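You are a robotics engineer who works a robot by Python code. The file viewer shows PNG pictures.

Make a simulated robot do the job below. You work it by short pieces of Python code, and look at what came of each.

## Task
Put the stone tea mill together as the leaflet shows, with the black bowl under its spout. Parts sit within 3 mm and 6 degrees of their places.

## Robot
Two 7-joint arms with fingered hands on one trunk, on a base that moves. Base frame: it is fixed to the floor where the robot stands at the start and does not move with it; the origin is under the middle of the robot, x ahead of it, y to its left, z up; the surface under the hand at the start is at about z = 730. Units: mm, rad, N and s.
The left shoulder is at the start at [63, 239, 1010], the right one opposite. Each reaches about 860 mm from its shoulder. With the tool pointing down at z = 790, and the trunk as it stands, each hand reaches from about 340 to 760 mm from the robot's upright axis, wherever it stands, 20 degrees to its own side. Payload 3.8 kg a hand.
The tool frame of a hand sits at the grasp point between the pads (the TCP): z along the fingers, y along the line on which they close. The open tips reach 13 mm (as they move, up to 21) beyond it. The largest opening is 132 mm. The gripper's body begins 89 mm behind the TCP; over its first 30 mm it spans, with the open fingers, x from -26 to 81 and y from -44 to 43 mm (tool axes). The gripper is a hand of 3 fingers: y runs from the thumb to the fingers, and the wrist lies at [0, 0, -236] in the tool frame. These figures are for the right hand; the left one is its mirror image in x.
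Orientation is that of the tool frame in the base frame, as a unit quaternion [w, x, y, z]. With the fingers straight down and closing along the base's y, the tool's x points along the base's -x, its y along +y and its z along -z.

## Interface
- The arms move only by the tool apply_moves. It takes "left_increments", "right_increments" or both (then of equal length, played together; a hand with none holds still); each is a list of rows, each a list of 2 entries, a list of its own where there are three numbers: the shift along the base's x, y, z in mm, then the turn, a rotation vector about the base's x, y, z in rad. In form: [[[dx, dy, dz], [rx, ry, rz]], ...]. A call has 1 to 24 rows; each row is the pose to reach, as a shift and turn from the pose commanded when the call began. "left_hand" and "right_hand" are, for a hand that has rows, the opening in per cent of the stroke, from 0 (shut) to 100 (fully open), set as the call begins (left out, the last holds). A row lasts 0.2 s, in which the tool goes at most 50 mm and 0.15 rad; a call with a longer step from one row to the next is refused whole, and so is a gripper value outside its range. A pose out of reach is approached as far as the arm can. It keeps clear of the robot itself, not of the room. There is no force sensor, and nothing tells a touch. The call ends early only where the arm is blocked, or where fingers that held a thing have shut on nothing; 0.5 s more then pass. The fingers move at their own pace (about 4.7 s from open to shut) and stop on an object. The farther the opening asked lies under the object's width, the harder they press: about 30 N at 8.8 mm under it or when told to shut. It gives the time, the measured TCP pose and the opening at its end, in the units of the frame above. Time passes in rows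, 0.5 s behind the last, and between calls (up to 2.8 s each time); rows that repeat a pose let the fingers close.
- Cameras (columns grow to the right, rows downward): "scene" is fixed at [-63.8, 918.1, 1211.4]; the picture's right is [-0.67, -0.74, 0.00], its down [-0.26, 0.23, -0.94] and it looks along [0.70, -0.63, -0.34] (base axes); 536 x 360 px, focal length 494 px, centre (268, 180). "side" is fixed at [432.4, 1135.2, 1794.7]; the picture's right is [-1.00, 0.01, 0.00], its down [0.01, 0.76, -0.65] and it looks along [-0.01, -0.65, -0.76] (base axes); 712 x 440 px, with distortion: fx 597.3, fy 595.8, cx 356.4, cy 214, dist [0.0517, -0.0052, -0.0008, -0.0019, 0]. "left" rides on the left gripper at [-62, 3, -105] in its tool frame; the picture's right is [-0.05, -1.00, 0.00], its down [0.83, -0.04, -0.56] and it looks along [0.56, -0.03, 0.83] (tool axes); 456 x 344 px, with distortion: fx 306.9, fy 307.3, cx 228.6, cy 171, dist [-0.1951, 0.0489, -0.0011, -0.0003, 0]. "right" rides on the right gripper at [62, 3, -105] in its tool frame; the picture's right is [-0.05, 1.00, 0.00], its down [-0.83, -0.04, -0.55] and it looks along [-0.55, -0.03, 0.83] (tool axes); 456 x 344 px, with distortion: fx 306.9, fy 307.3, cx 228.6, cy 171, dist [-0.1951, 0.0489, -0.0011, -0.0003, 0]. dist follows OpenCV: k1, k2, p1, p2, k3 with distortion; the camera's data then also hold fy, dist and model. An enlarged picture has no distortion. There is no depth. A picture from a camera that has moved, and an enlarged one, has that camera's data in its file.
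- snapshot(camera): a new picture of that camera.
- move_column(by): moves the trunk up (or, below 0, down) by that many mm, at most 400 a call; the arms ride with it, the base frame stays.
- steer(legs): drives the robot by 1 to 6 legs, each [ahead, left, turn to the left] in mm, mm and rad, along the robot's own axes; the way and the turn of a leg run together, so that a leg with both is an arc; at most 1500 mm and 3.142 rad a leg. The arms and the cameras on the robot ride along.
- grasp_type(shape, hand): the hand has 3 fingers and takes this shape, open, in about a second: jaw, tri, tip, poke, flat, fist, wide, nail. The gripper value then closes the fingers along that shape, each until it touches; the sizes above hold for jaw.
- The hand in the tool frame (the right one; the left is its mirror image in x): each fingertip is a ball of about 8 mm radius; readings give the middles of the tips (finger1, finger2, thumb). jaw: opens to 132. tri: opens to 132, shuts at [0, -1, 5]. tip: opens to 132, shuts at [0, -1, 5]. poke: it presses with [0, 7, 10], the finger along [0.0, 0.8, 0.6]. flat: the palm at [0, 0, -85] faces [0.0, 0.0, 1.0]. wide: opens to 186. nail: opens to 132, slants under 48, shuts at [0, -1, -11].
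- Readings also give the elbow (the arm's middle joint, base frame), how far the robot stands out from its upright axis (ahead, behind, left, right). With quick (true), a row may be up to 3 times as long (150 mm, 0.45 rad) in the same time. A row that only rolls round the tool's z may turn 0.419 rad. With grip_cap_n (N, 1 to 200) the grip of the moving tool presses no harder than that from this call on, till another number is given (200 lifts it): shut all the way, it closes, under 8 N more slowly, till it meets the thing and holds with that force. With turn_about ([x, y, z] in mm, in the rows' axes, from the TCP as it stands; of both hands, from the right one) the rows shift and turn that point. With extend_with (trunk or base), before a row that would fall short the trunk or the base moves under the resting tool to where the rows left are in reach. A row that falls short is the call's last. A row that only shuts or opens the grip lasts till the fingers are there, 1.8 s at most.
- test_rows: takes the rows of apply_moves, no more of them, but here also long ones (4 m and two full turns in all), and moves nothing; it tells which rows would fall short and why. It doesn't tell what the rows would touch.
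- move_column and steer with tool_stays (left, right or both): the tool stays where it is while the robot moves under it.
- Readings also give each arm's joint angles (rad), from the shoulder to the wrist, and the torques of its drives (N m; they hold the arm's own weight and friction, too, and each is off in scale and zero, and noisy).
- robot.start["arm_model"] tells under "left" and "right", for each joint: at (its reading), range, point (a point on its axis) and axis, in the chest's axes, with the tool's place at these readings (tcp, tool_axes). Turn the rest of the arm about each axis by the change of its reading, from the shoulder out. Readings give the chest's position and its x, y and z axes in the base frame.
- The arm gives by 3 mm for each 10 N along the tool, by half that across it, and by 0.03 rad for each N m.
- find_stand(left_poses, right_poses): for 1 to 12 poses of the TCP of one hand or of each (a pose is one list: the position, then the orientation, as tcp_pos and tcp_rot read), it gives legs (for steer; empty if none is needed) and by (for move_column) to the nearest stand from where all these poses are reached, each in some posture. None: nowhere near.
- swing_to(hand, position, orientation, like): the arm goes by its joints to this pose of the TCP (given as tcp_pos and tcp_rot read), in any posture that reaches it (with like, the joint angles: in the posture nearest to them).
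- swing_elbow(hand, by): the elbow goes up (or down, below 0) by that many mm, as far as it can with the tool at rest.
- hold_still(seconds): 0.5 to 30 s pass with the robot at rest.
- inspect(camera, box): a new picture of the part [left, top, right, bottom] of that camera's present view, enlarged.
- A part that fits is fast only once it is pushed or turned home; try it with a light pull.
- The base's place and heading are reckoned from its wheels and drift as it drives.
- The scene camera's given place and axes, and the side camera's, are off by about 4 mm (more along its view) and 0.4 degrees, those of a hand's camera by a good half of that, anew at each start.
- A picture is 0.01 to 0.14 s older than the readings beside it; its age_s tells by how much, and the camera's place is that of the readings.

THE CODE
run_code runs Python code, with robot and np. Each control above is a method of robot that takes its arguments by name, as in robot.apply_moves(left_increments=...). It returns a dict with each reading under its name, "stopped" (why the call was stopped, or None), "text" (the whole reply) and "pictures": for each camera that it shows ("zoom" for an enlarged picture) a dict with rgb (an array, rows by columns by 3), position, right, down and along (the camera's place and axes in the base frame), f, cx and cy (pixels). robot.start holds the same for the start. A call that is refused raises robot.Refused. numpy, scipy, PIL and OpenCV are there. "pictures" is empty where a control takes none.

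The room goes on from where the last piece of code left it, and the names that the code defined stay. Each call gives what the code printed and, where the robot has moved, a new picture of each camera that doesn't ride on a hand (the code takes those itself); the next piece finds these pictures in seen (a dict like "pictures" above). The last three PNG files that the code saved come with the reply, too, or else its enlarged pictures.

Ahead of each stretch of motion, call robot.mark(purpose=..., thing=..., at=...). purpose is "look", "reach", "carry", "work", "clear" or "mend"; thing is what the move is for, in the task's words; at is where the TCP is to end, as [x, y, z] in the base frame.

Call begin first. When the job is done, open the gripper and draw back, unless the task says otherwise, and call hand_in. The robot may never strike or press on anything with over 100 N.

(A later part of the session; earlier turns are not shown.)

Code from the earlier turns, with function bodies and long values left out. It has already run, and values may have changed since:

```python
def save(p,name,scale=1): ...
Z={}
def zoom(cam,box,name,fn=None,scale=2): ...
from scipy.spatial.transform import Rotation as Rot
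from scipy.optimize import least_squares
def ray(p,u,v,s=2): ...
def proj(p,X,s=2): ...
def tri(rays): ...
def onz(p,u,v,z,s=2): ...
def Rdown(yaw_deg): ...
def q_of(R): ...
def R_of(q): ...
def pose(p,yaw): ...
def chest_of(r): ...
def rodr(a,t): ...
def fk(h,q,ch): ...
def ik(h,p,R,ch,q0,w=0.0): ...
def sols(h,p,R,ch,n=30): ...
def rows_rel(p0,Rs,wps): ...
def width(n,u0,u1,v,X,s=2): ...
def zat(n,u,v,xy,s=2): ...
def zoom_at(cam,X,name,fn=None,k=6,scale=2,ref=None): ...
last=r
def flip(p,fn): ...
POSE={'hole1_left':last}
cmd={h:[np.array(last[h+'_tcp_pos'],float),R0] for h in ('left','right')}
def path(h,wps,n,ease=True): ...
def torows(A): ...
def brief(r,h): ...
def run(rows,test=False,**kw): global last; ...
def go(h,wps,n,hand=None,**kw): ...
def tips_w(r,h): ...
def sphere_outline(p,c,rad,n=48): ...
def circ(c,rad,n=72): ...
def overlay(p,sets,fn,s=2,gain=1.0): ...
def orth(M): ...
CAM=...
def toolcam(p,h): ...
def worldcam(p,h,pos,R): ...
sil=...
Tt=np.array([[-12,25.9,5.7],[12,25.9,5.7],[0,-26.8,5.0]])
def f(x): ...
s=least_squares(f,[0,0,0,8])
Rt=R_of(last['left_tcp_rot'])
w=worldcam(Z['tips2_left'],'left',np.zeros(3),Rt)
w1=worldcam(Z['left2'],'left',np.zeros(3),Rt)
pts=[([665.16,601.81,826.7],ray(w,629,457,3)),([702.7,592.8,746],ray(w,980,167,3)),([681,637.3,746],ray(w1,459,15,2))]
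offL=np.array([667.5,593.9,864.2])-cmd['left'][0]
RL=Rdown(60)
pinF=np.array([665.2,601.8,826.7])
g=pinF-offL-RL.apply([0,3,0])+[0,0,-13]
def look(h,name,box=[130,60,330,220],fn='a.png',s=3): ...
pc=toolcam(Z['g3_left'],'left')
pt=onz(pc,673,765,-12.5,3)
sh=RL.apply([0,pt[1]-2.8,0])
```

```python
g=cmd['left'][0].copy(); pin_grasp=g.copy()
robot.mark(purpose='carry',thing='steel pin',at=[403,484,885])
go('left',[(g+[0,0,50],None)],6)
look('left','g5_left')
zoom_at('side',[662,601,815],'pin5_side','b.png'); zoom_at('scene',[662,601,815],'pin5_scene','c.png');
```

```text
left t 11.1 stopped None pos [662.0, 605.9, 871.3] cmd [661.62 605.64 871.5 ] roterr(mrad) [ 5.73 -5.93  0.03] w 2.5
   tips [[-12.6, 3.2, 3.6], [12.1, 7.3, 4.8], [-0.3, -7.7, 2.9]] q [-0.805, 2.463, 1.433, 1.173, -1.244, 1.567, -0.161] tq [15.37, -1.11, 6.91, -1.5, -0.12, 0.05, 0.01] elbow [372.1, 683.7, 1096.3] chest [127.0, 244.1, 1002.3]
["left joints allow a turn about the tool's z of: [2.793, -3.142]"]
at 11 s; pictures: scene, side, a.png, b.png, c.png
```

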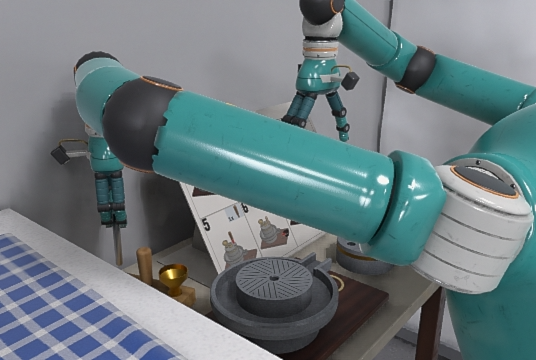

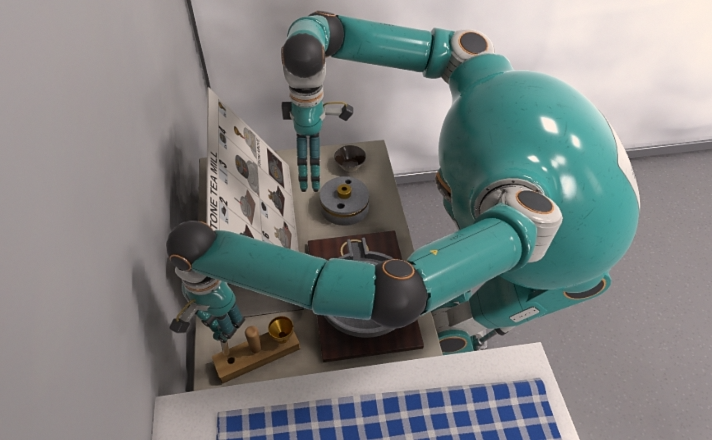

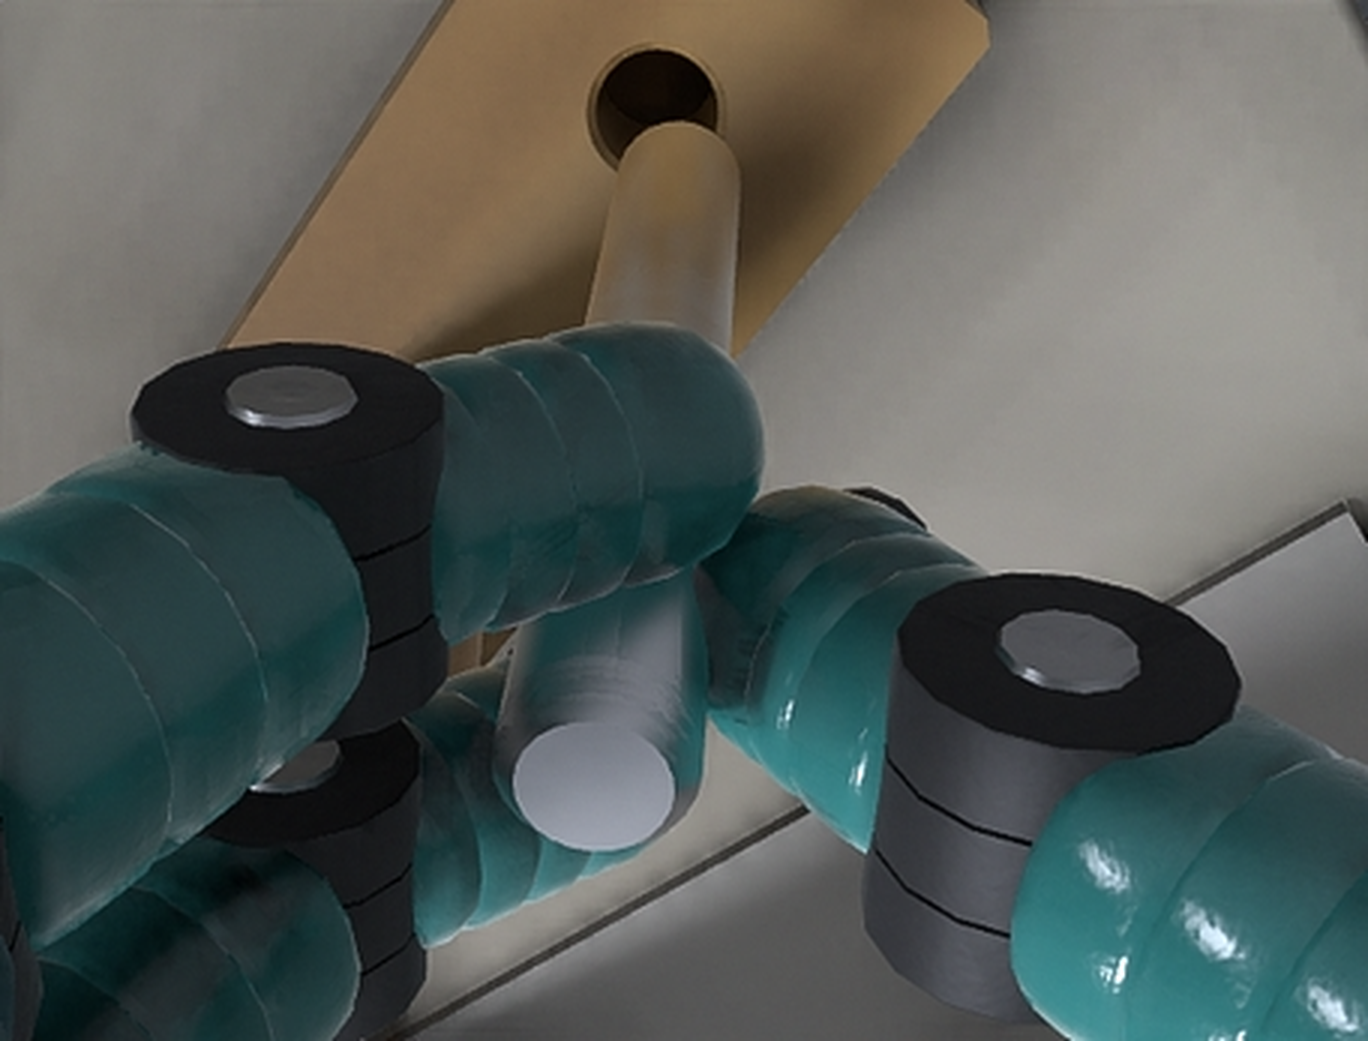

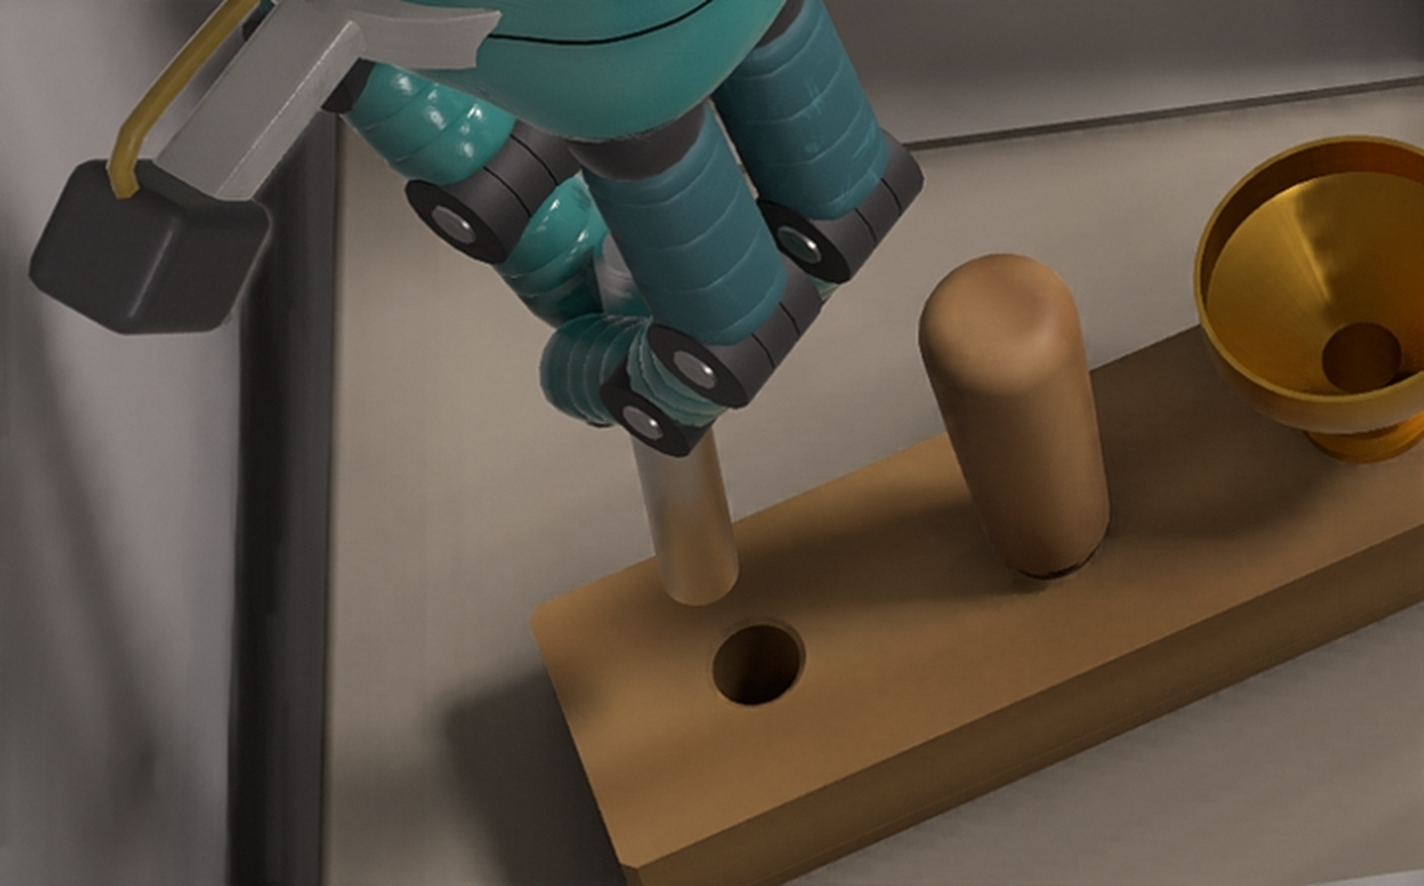

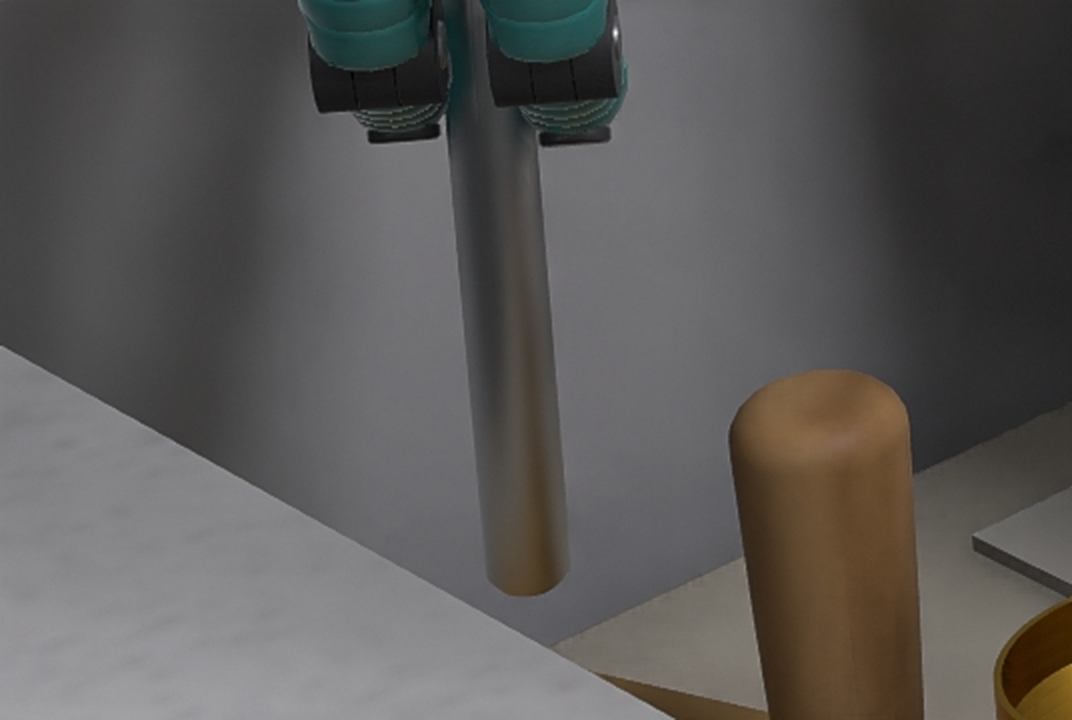

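```python
look('left','g6_left')
zoom_at('side',[662,601,815],'pin6_side'); zoom_at('scene',[662,601,815],'pin6_scene','c.png');
print(np.abs(Z['g6_left']['rgb'].astype(float)-Z['g5_left']['rgb']).mean())
```

```text
4.598543067563241
at 11 s; pictures: a.png, c.png
```

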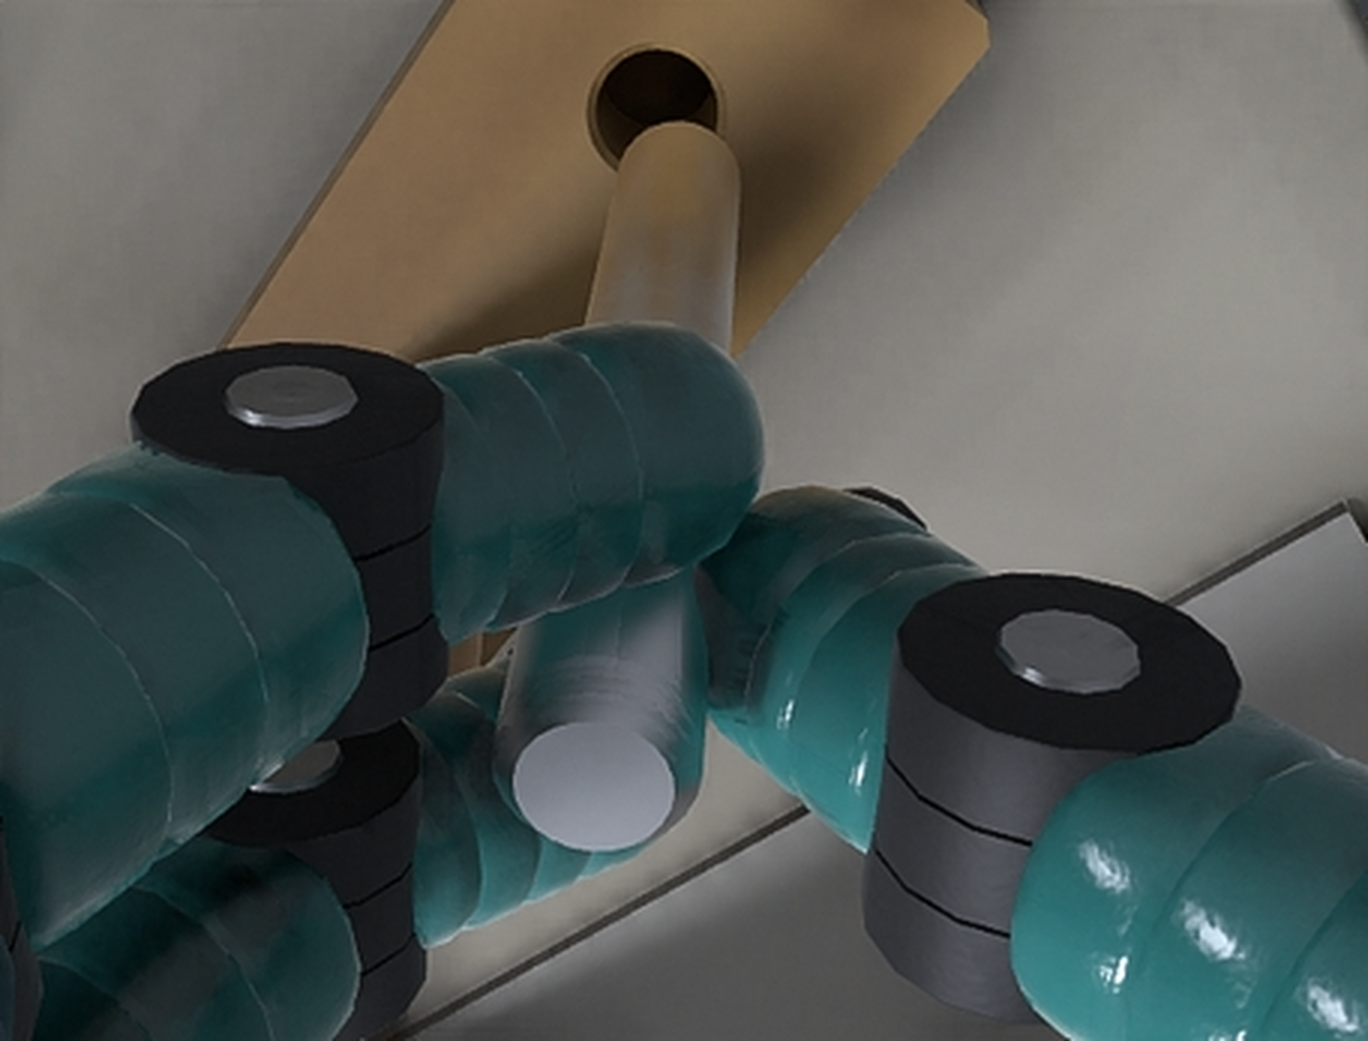

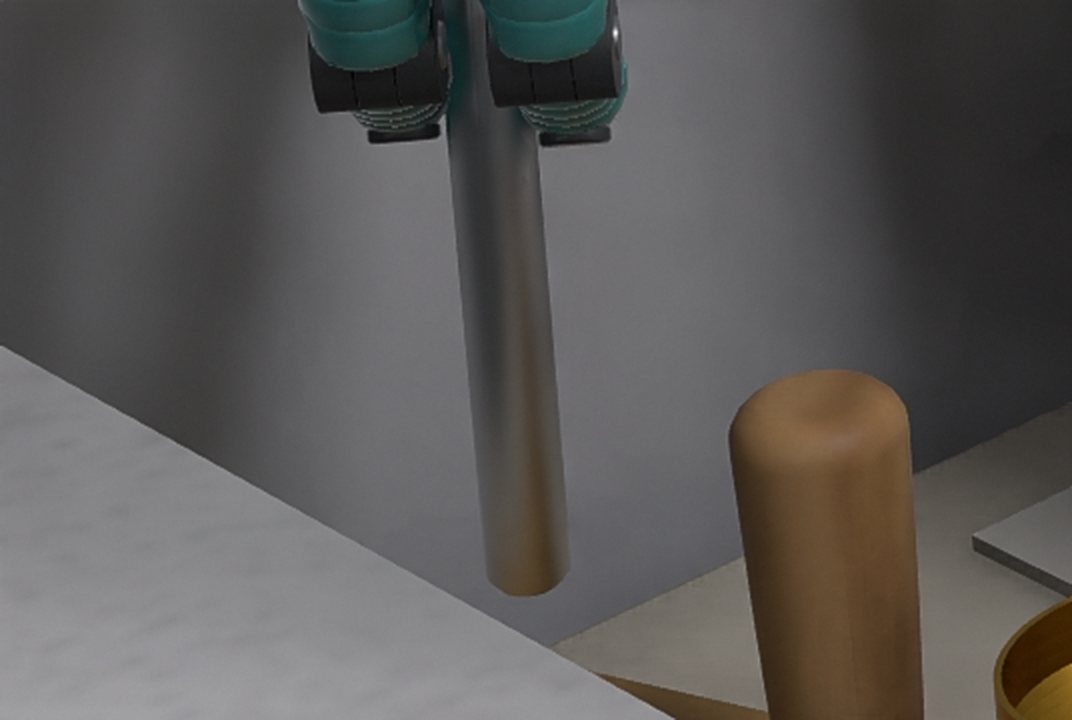

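```python
from scipy.ndimage import map_coordinates, gaussian_filter
def plane(p,a,b,s=2):
    o,d0=ray(p,*a,s);_,d1=ray(p,*b,s);n=np.cross(d0,d1);return o,n/np.linalg.norm(n)
def edge_x(p,u,v,s=2,half=8,dv=4):
    im=gaussian_filter(p['rgb'].astype(float),(0.6,0.6,0))
    us=np.arange(u-half,u+half+.01,0.25); prof=0
    prof=np.stack([np.mean([map_coordinates(im[...,c],[np.full_like(us,(v+k)/s-.5),us/s-.5],order=3) for k in range(-dv,dv+1,2)],0) for c in range(3)],1)
    gr=np.linalg.norm(np.gradient(prof,axis=0),axis=1); return us[np.argmax(gr)]
def mid(p,u0,u1,v,s=2,half=6):
    a,b=edge_x(p,u0,v,s,half),edge_x(p,u1,v,s,half); print('   edges',a,b,v); return ((a+b)/2,v)
def axis_from(pl):
    N=np.array([n for o,n in pl]); a=np.linalg.svd(N)[2][-1]; return a*np.sign(a[2])
ps=Z['pin6_scene']; pd=Z['pin6_side']; Rt=R_of(last['left_tcp_rot']); ph=worldcam(Z['g6_left'],'left',np.zeros(3),Rt)
P1=plane(ps,mid(ps,451,538,170),mid(ps,484,568,550)); P2=plane(pd,mid(pd,640,721,470),mid(pd,660,738,565)); P3=plane(ph,(593,786),mid(ph,616,740,190,3),3)
print(axis_from([P1,P2])*1000,axis_from([P1,P3])*1000)
tipF,e=tri([ray(ps,528,577),ray(pd,701,570)]); print(tipF,e)
pc=toolcam(Z['g6_left'],'left')
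for z in (-12,-13,-14,-15): print(onz(pc,593,786,z,3), np.linalg.norm(onz(pc,513,782,z,3)-onz(pc,674,790,z,3)))
pc3=toolcam(Z['g3_left'],'left'); print(np.linalg.norm(onz(pc3,594,765,-13.5,3)-onz(pc3,752,765,-13.5,3)))
for z in (84,86,88,90): print(onz(pc,679,180,z,3))
```

```text
edges 450.0 539.75 170
   edges 485.25 568.75 550
   edges 638.0 720.5 470
   edges 657.75 738.5 565
   edges 617.5 740.5 190
[-70.39   1.16 997.52] [-63.83  -1.79 997.96]
[669.   602.94 778.38] [0. 0.]
[  2.98   5.9  -12.  ] 9.50451819360391
[  2.26   5.88 -13.  ] 9.401242591664035
[  1.54   5.87 -14.  ] 9.29796698972416
[  0.83   5.86 -15.  ] 9.194691387784285
9.103839961929896
[-2.46  0.76 84.  ]
[-1.82  0.72 86.  ]
[-1.18  0.68 88.  ]
[-0.53  0.64 90.  ]
at 11 s; pictures: none, as the robot has not moved
```

```python
holeF=np.array([407.5,480.15,818.0])
Rp=Rot.from_rotvec([0,0.064,0])*RL
tip_t=np.array([-1.8,0.7,88.0])
offH=np.array([5,-4,-8.])
tgt=holeF-offH+[0,0,14]-Rp.apply(tip_t)
g=cmd['left'][0].copy()
A=path('left',[(g+[-4,0,52],Rot.from_rotvec([0,0.02,0])*RL),(g+[-45,-20,70],Rot.from_rotvec([0,0.04,0])*RL),(tgt+[40,18,14],Rp),(tgt,Rp)],18)
print(tgt)
if run({'left':A},test=True):
    robot.mark(purpose='carry',thing='steel pin',at=(tgt-[0,0,45]).tolist())
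    run({'left':A})
    look('left','g7_left')
    zoom_at('side',holeF+[0,0,35],'pin7_side','b.png'); zoom_at('scene',holeF+[0,0,30],'pin7_scene','c.png');
```

```text
[407.83 482.24 927.84]
every row is in reach
left t 15.0 stopped None pos [409.3, 482.3, 927.5] cmd [407.83 482.24 927.84] roterr(mrad) [ 3.75 -6.4   0.91] w 2.6
   tips [[-12.6, 3.2, 3.6], [12.1, 7.3, 4.8], [-0.3, -7.7, 2.9]] q [-0.464, 2.143, 1.541, 2.217, -0.974, 1.67, 0.648] tq [8.11, 1.29, 6.08, -2.76, 0.1, 0.03, -0.02] elbow [284.7, 743.4, 1128.5] chest [127.4, 242.9, 1001.1]
["left joints allow a turn about the tool's z of: [3.665, -2.269]"]
at 15 s; pictures: scene, side, a.png, b.png, c.png
```

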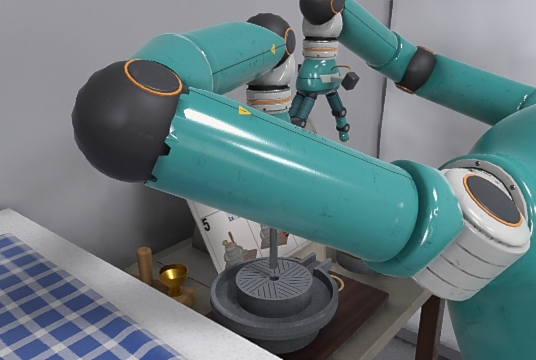

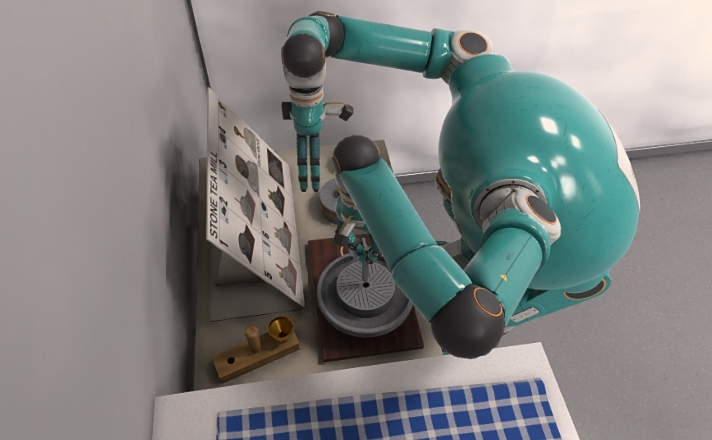

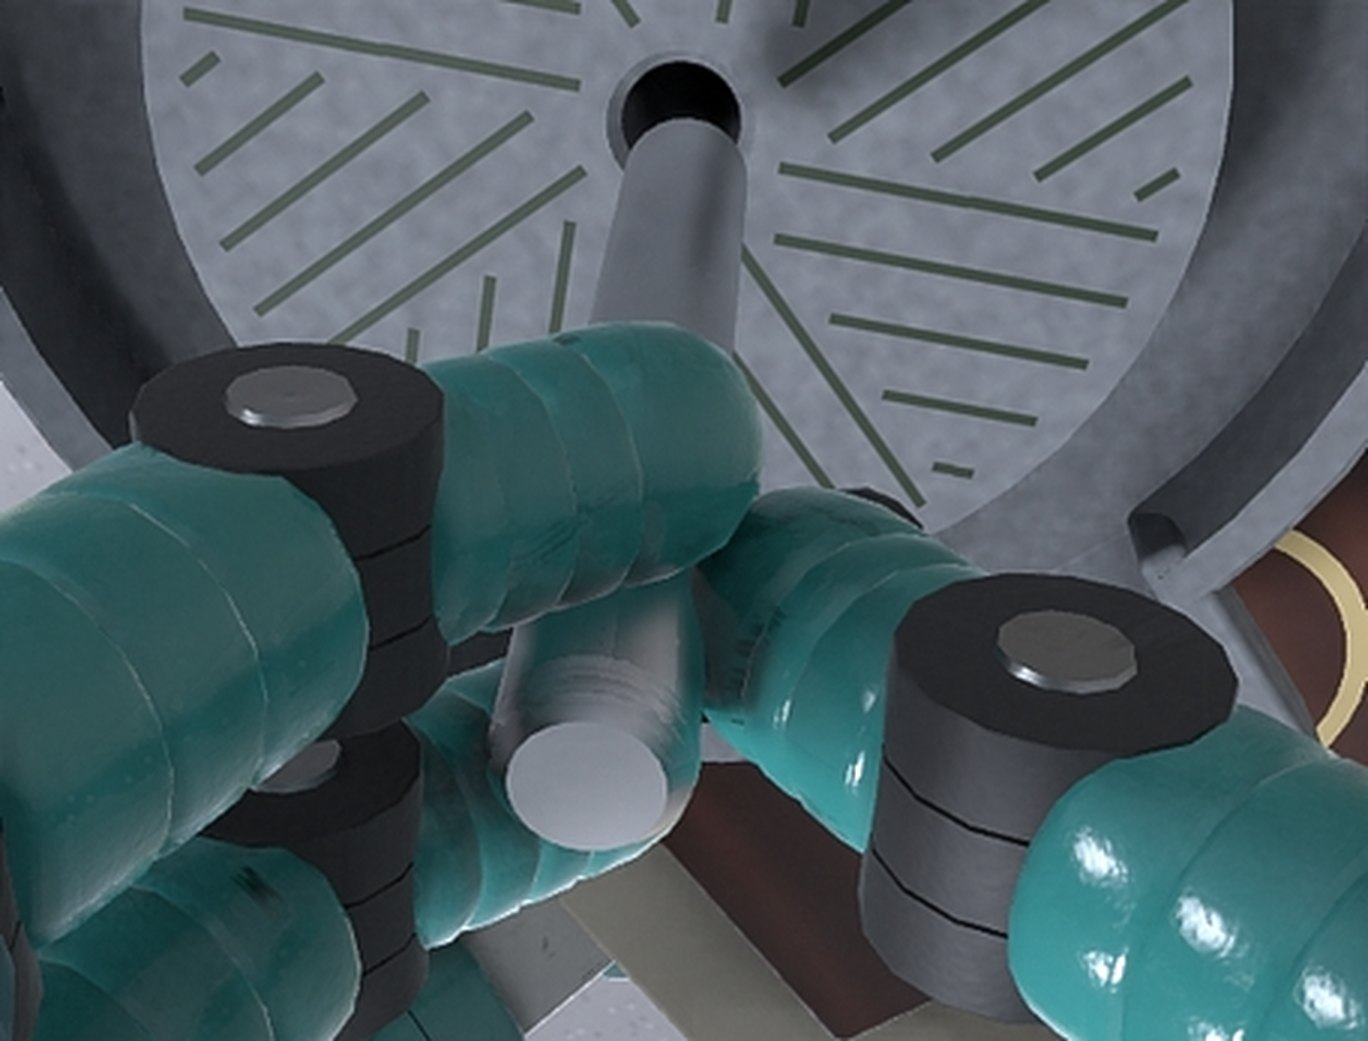

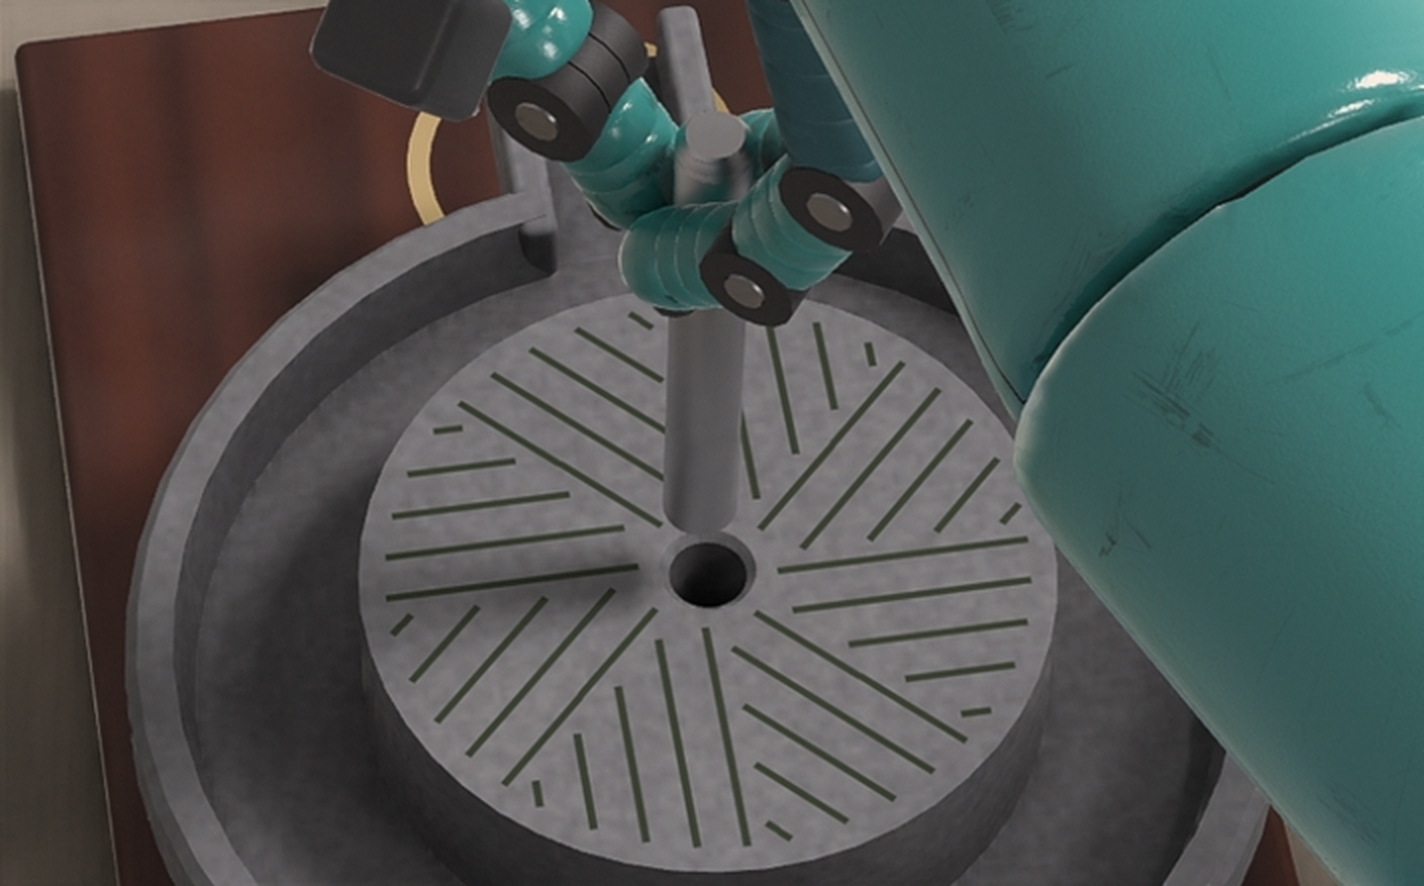

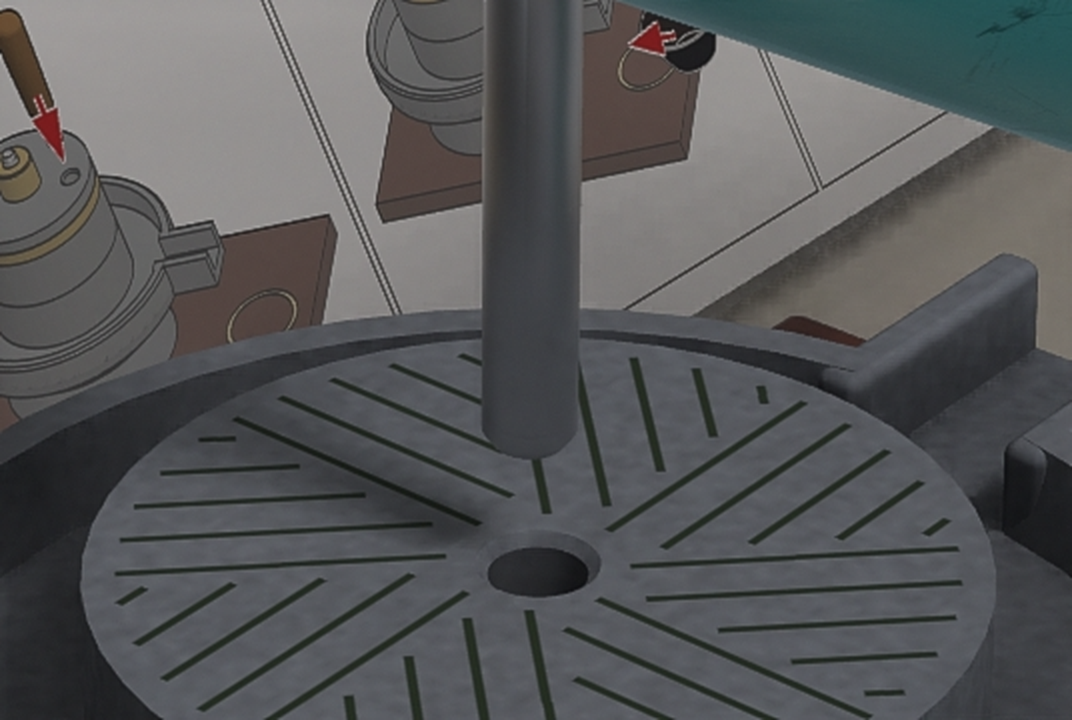

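```python
def line_at(pl,z):
    A=np.array([n[:2] for o,n in pl]); b=np.array([n@o-n[2]*z for o,n in pl]); return np.r_[np.linalg.lstsq(A,b,rcond=None)[0],z]
ps=Z['pin7_scene']; pd=Z['pin7_side']; Rt=R_of(last['left_tcp_rot']); ph=worldcam(Z['g7_left'],'left',np.zeros(3),Rt)
P1=plane(ps,mid(ps,483,582,40),mid(ps,482,579,400)); P2=plane(pd,(714.5,133),mid(pd,663,739,495)); P3=plane(ph,(586,786),mid(ph,623,746,190,3),3)
print(axis_from([P1,P2])*1000,axis_from([P1,P3])*1000)
hF,e=tri([ray(ps,*mid(ps,488,589,573)),ray(pd,*mid(pd,670,746,575))]); print('hole',hF,e)
print('tip',line_at([P1,P2],833)-hF, tri([ray(ps,530.5,428),ray(pd,701,503)]))
print('hole in tool-rel world',onz(ph,681,118,-103,3),'tip',onz(ph,685,178,-86,3))
print('top',zat('pin7_side',714.5,133,line_at([P1,P2],935)[:2]))
```

```text
edges 487.0 583.25 40
   edges 483.5 579.25 400
   edges 663.0 737.25 495
   edges 620.25 747.0 190
[-11.41   3.47 999.93] [ -9.72   1.89 999.95]
   edges 488.0 588.0 573
   edges 669.5 746.5 575
hole [407.48 480.32 816.86] [0.92 0.92]
tip [ 1.78 -1.31 16.14] (array([408.9 , 480.17, 837.09]), array([0.71, 0.71]))
hole in tool-rel world [  -4.87    3.26 -103.  ] tip [ -4.06   2.13 -86.  ]
top [408.11 479.37 933.48]
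at 15 s; pictures: none, as the robot has not moved
```

```python
tip_now=cmd['left'][0]+Rp.apply(tip_t)
Rp2=Rot.from_rotvec([0.001,0.010,0])*Rp
t1=tip_now+[-1.5,0.8,0]-Rp2.apply(tip_t)
d=t1-cmd['left'][0]; rv=np.array([0.001,0.010,0])
A=np.array([np.r_[d*f+[0,0,-dz],rv*f] for f,dz in [(0.7,3),(1,8),(1,13),(1,17),(1,21),(1,26),(1,32),(1,38),(1,42)]])
robot.mark(purpose='carry',thing='steel pin',at=(t1-[0,0,48]).tolist())
run({'left':A})
look('left','g8_left')
zoom_at('side',holeF+[0,0,35],'pin8_side','b.png'); zoom_at('scene',holeF+[0,0,30],'pin8_scene','c.png');
```

```text
left t 17.2 stopped None pos [408.7, 482.8, 884.6] cmd [407.21 482.95 885.78] roterr(mrad) [-0.72 -2.31  2.75] w 2.6
   tips [[-12.6, 3.2, 3.6], [12.1, 7.3, 4.8], [-0.3, -7.7, 2.9]] q [-0.585, 2.135, 1.527, 2.281, -1.066, 1.574, 0.653] tq [7.85, 0.78, 6.4, -1.83, -0.04, 0.02, 0.05] elbow [287.6, 746.3, 1117.5] chest [127.4, 242.7, 1001.9]
["left joints allow a turn about the tool's z of: [3.665, -2.269]"]
at 17 s; pictures: scene, side, a.png, b.png, c.png
```

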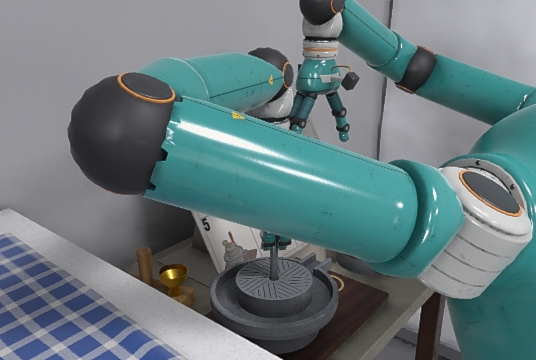

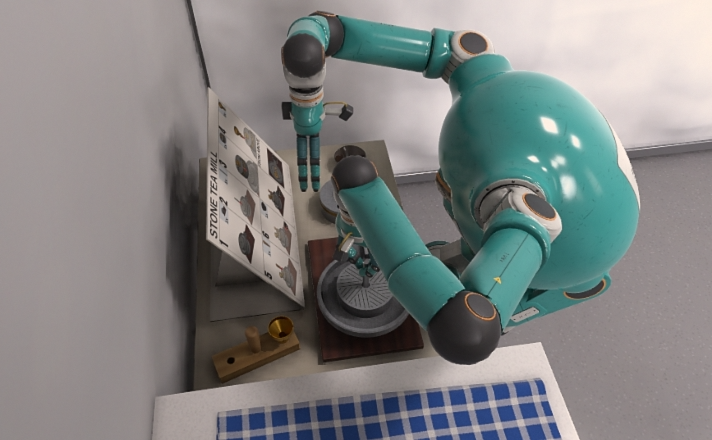

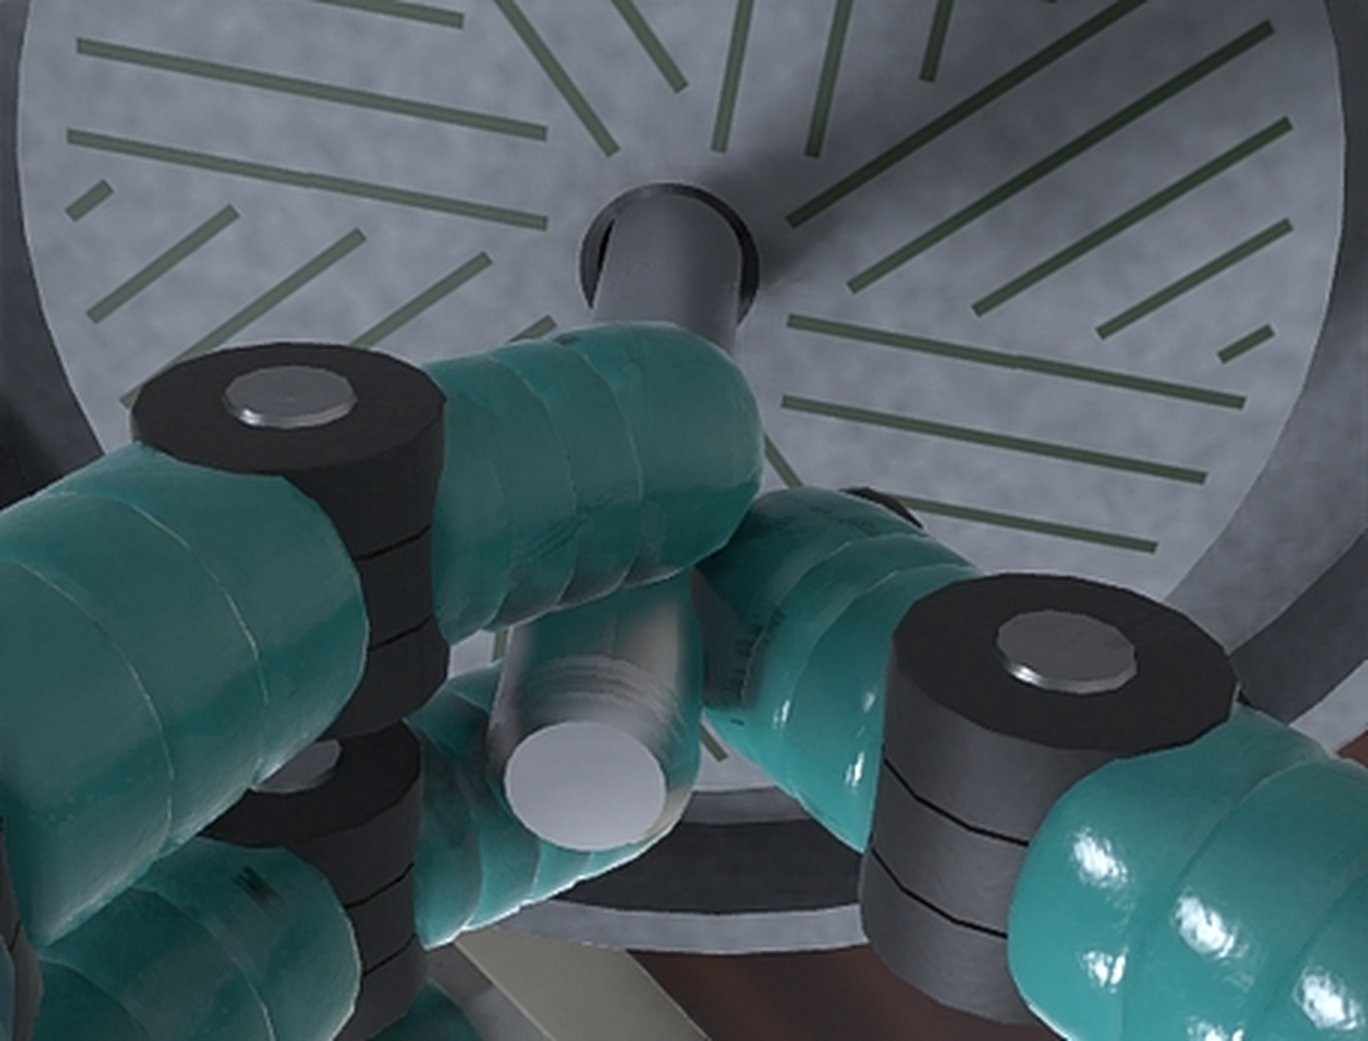

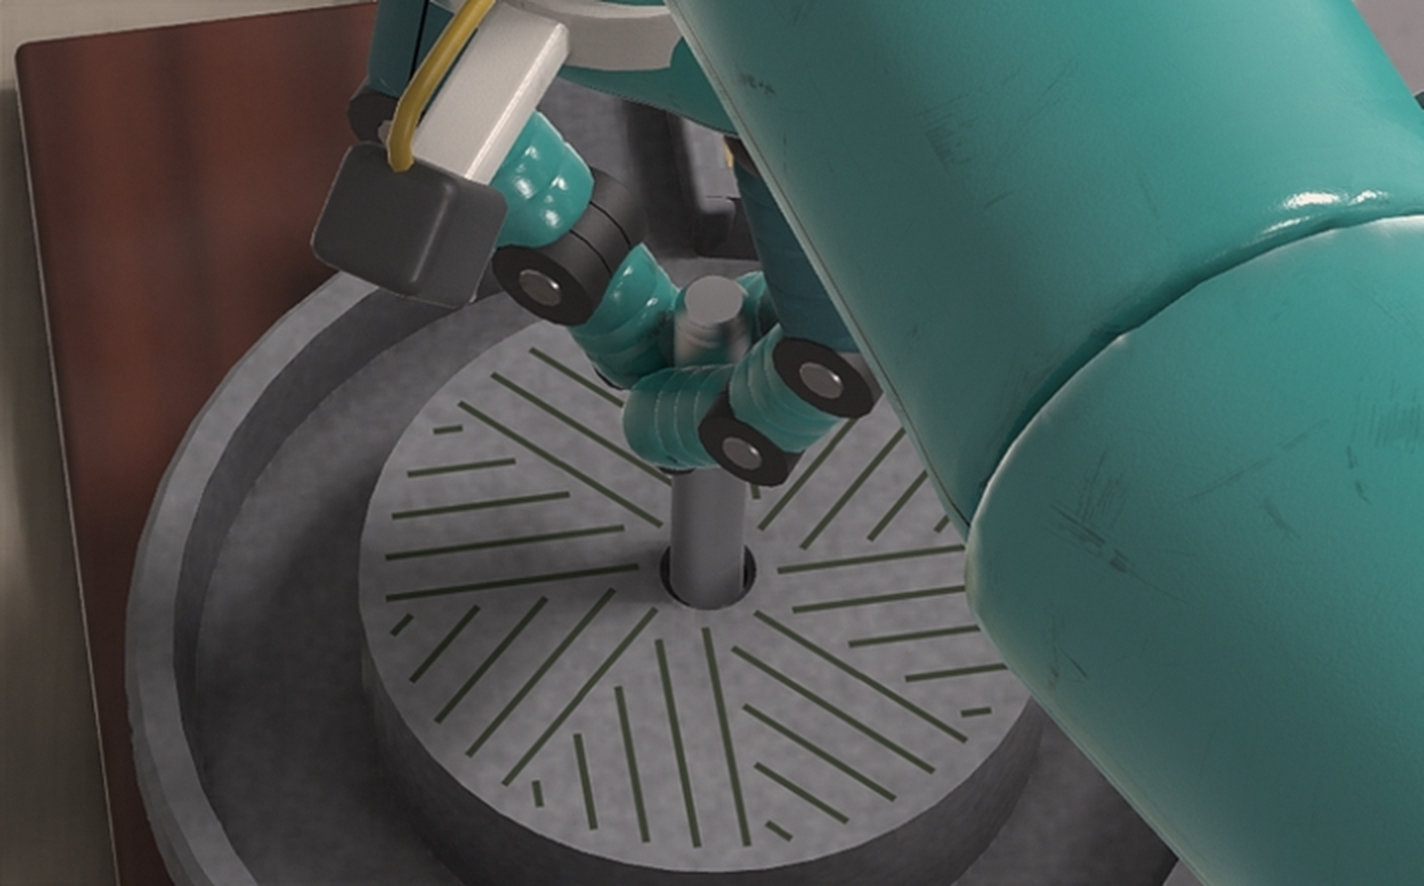

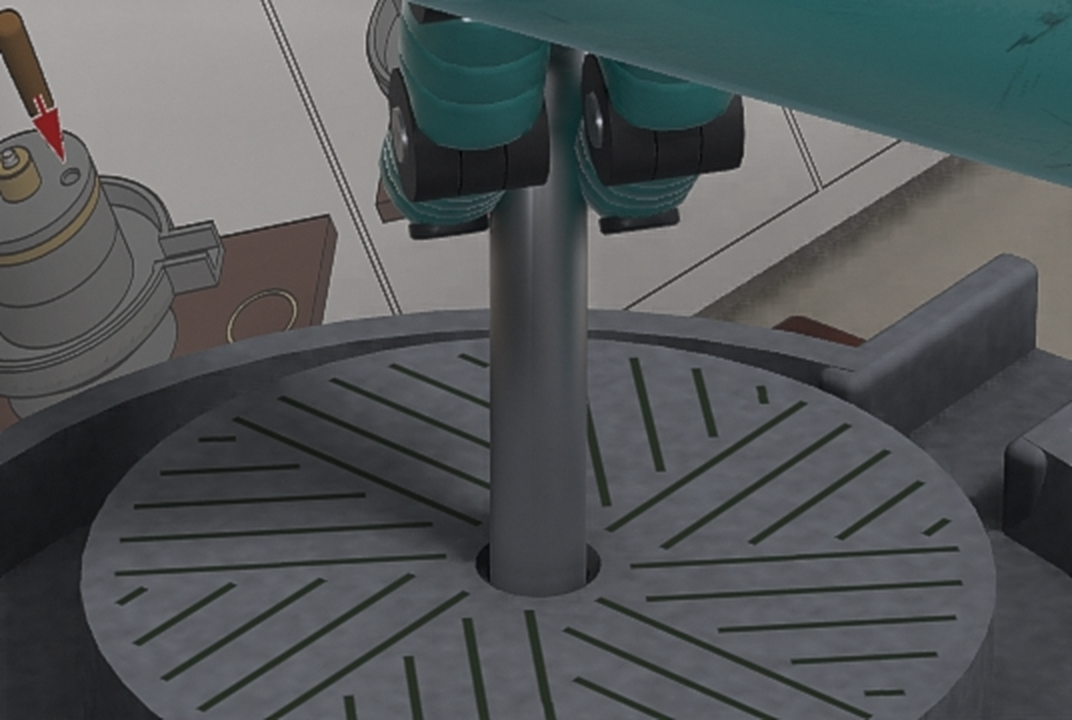

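```python
robot.mark(purpose='work',thing='steel pin',at=(cmd['left'][0]-[0,0,7]).tolist())
go('left',[(cmd['left'][0]-[0,0,7],None)],3)
look('left','g9_left')
zoom_at('side',holeF+[0,0,35],'pin9_side','b.png'); zoom_at('scene',holeF+[0,0,30],'pin9_scene','c.png');
print(zat('pin8_side',712.5,300,holeF[:2]))
```

```text
left t 18.2 stopped None pos [408.2, 483.3, 880.3] cmd [407.21 482.95 878.78] roterr(mrad) [-0.72 -2.31  2.75] w 2.1
   tips [[-12.6, 3.2, 3.6], [12.6, 4.9, 4.3], [0.0, -6.8, 1.3]] q [-0.592, 2.135, 1.515, 2.286, -1.08, 1.562, 0.651] tq [7.17, 0.58, 5.8, -1.9, -0.01, 0.11, 0.01] elbow [287.0, 744.5, 1118.3] chest [127.3, 242.6, 1001.9]
["left joints allow a turn about the tool's z of: [3.665, -2.269]"]
[407.91 480.13 891.59]
at 18 s; pictures: scene, side, a.png, b.png, c.png
```

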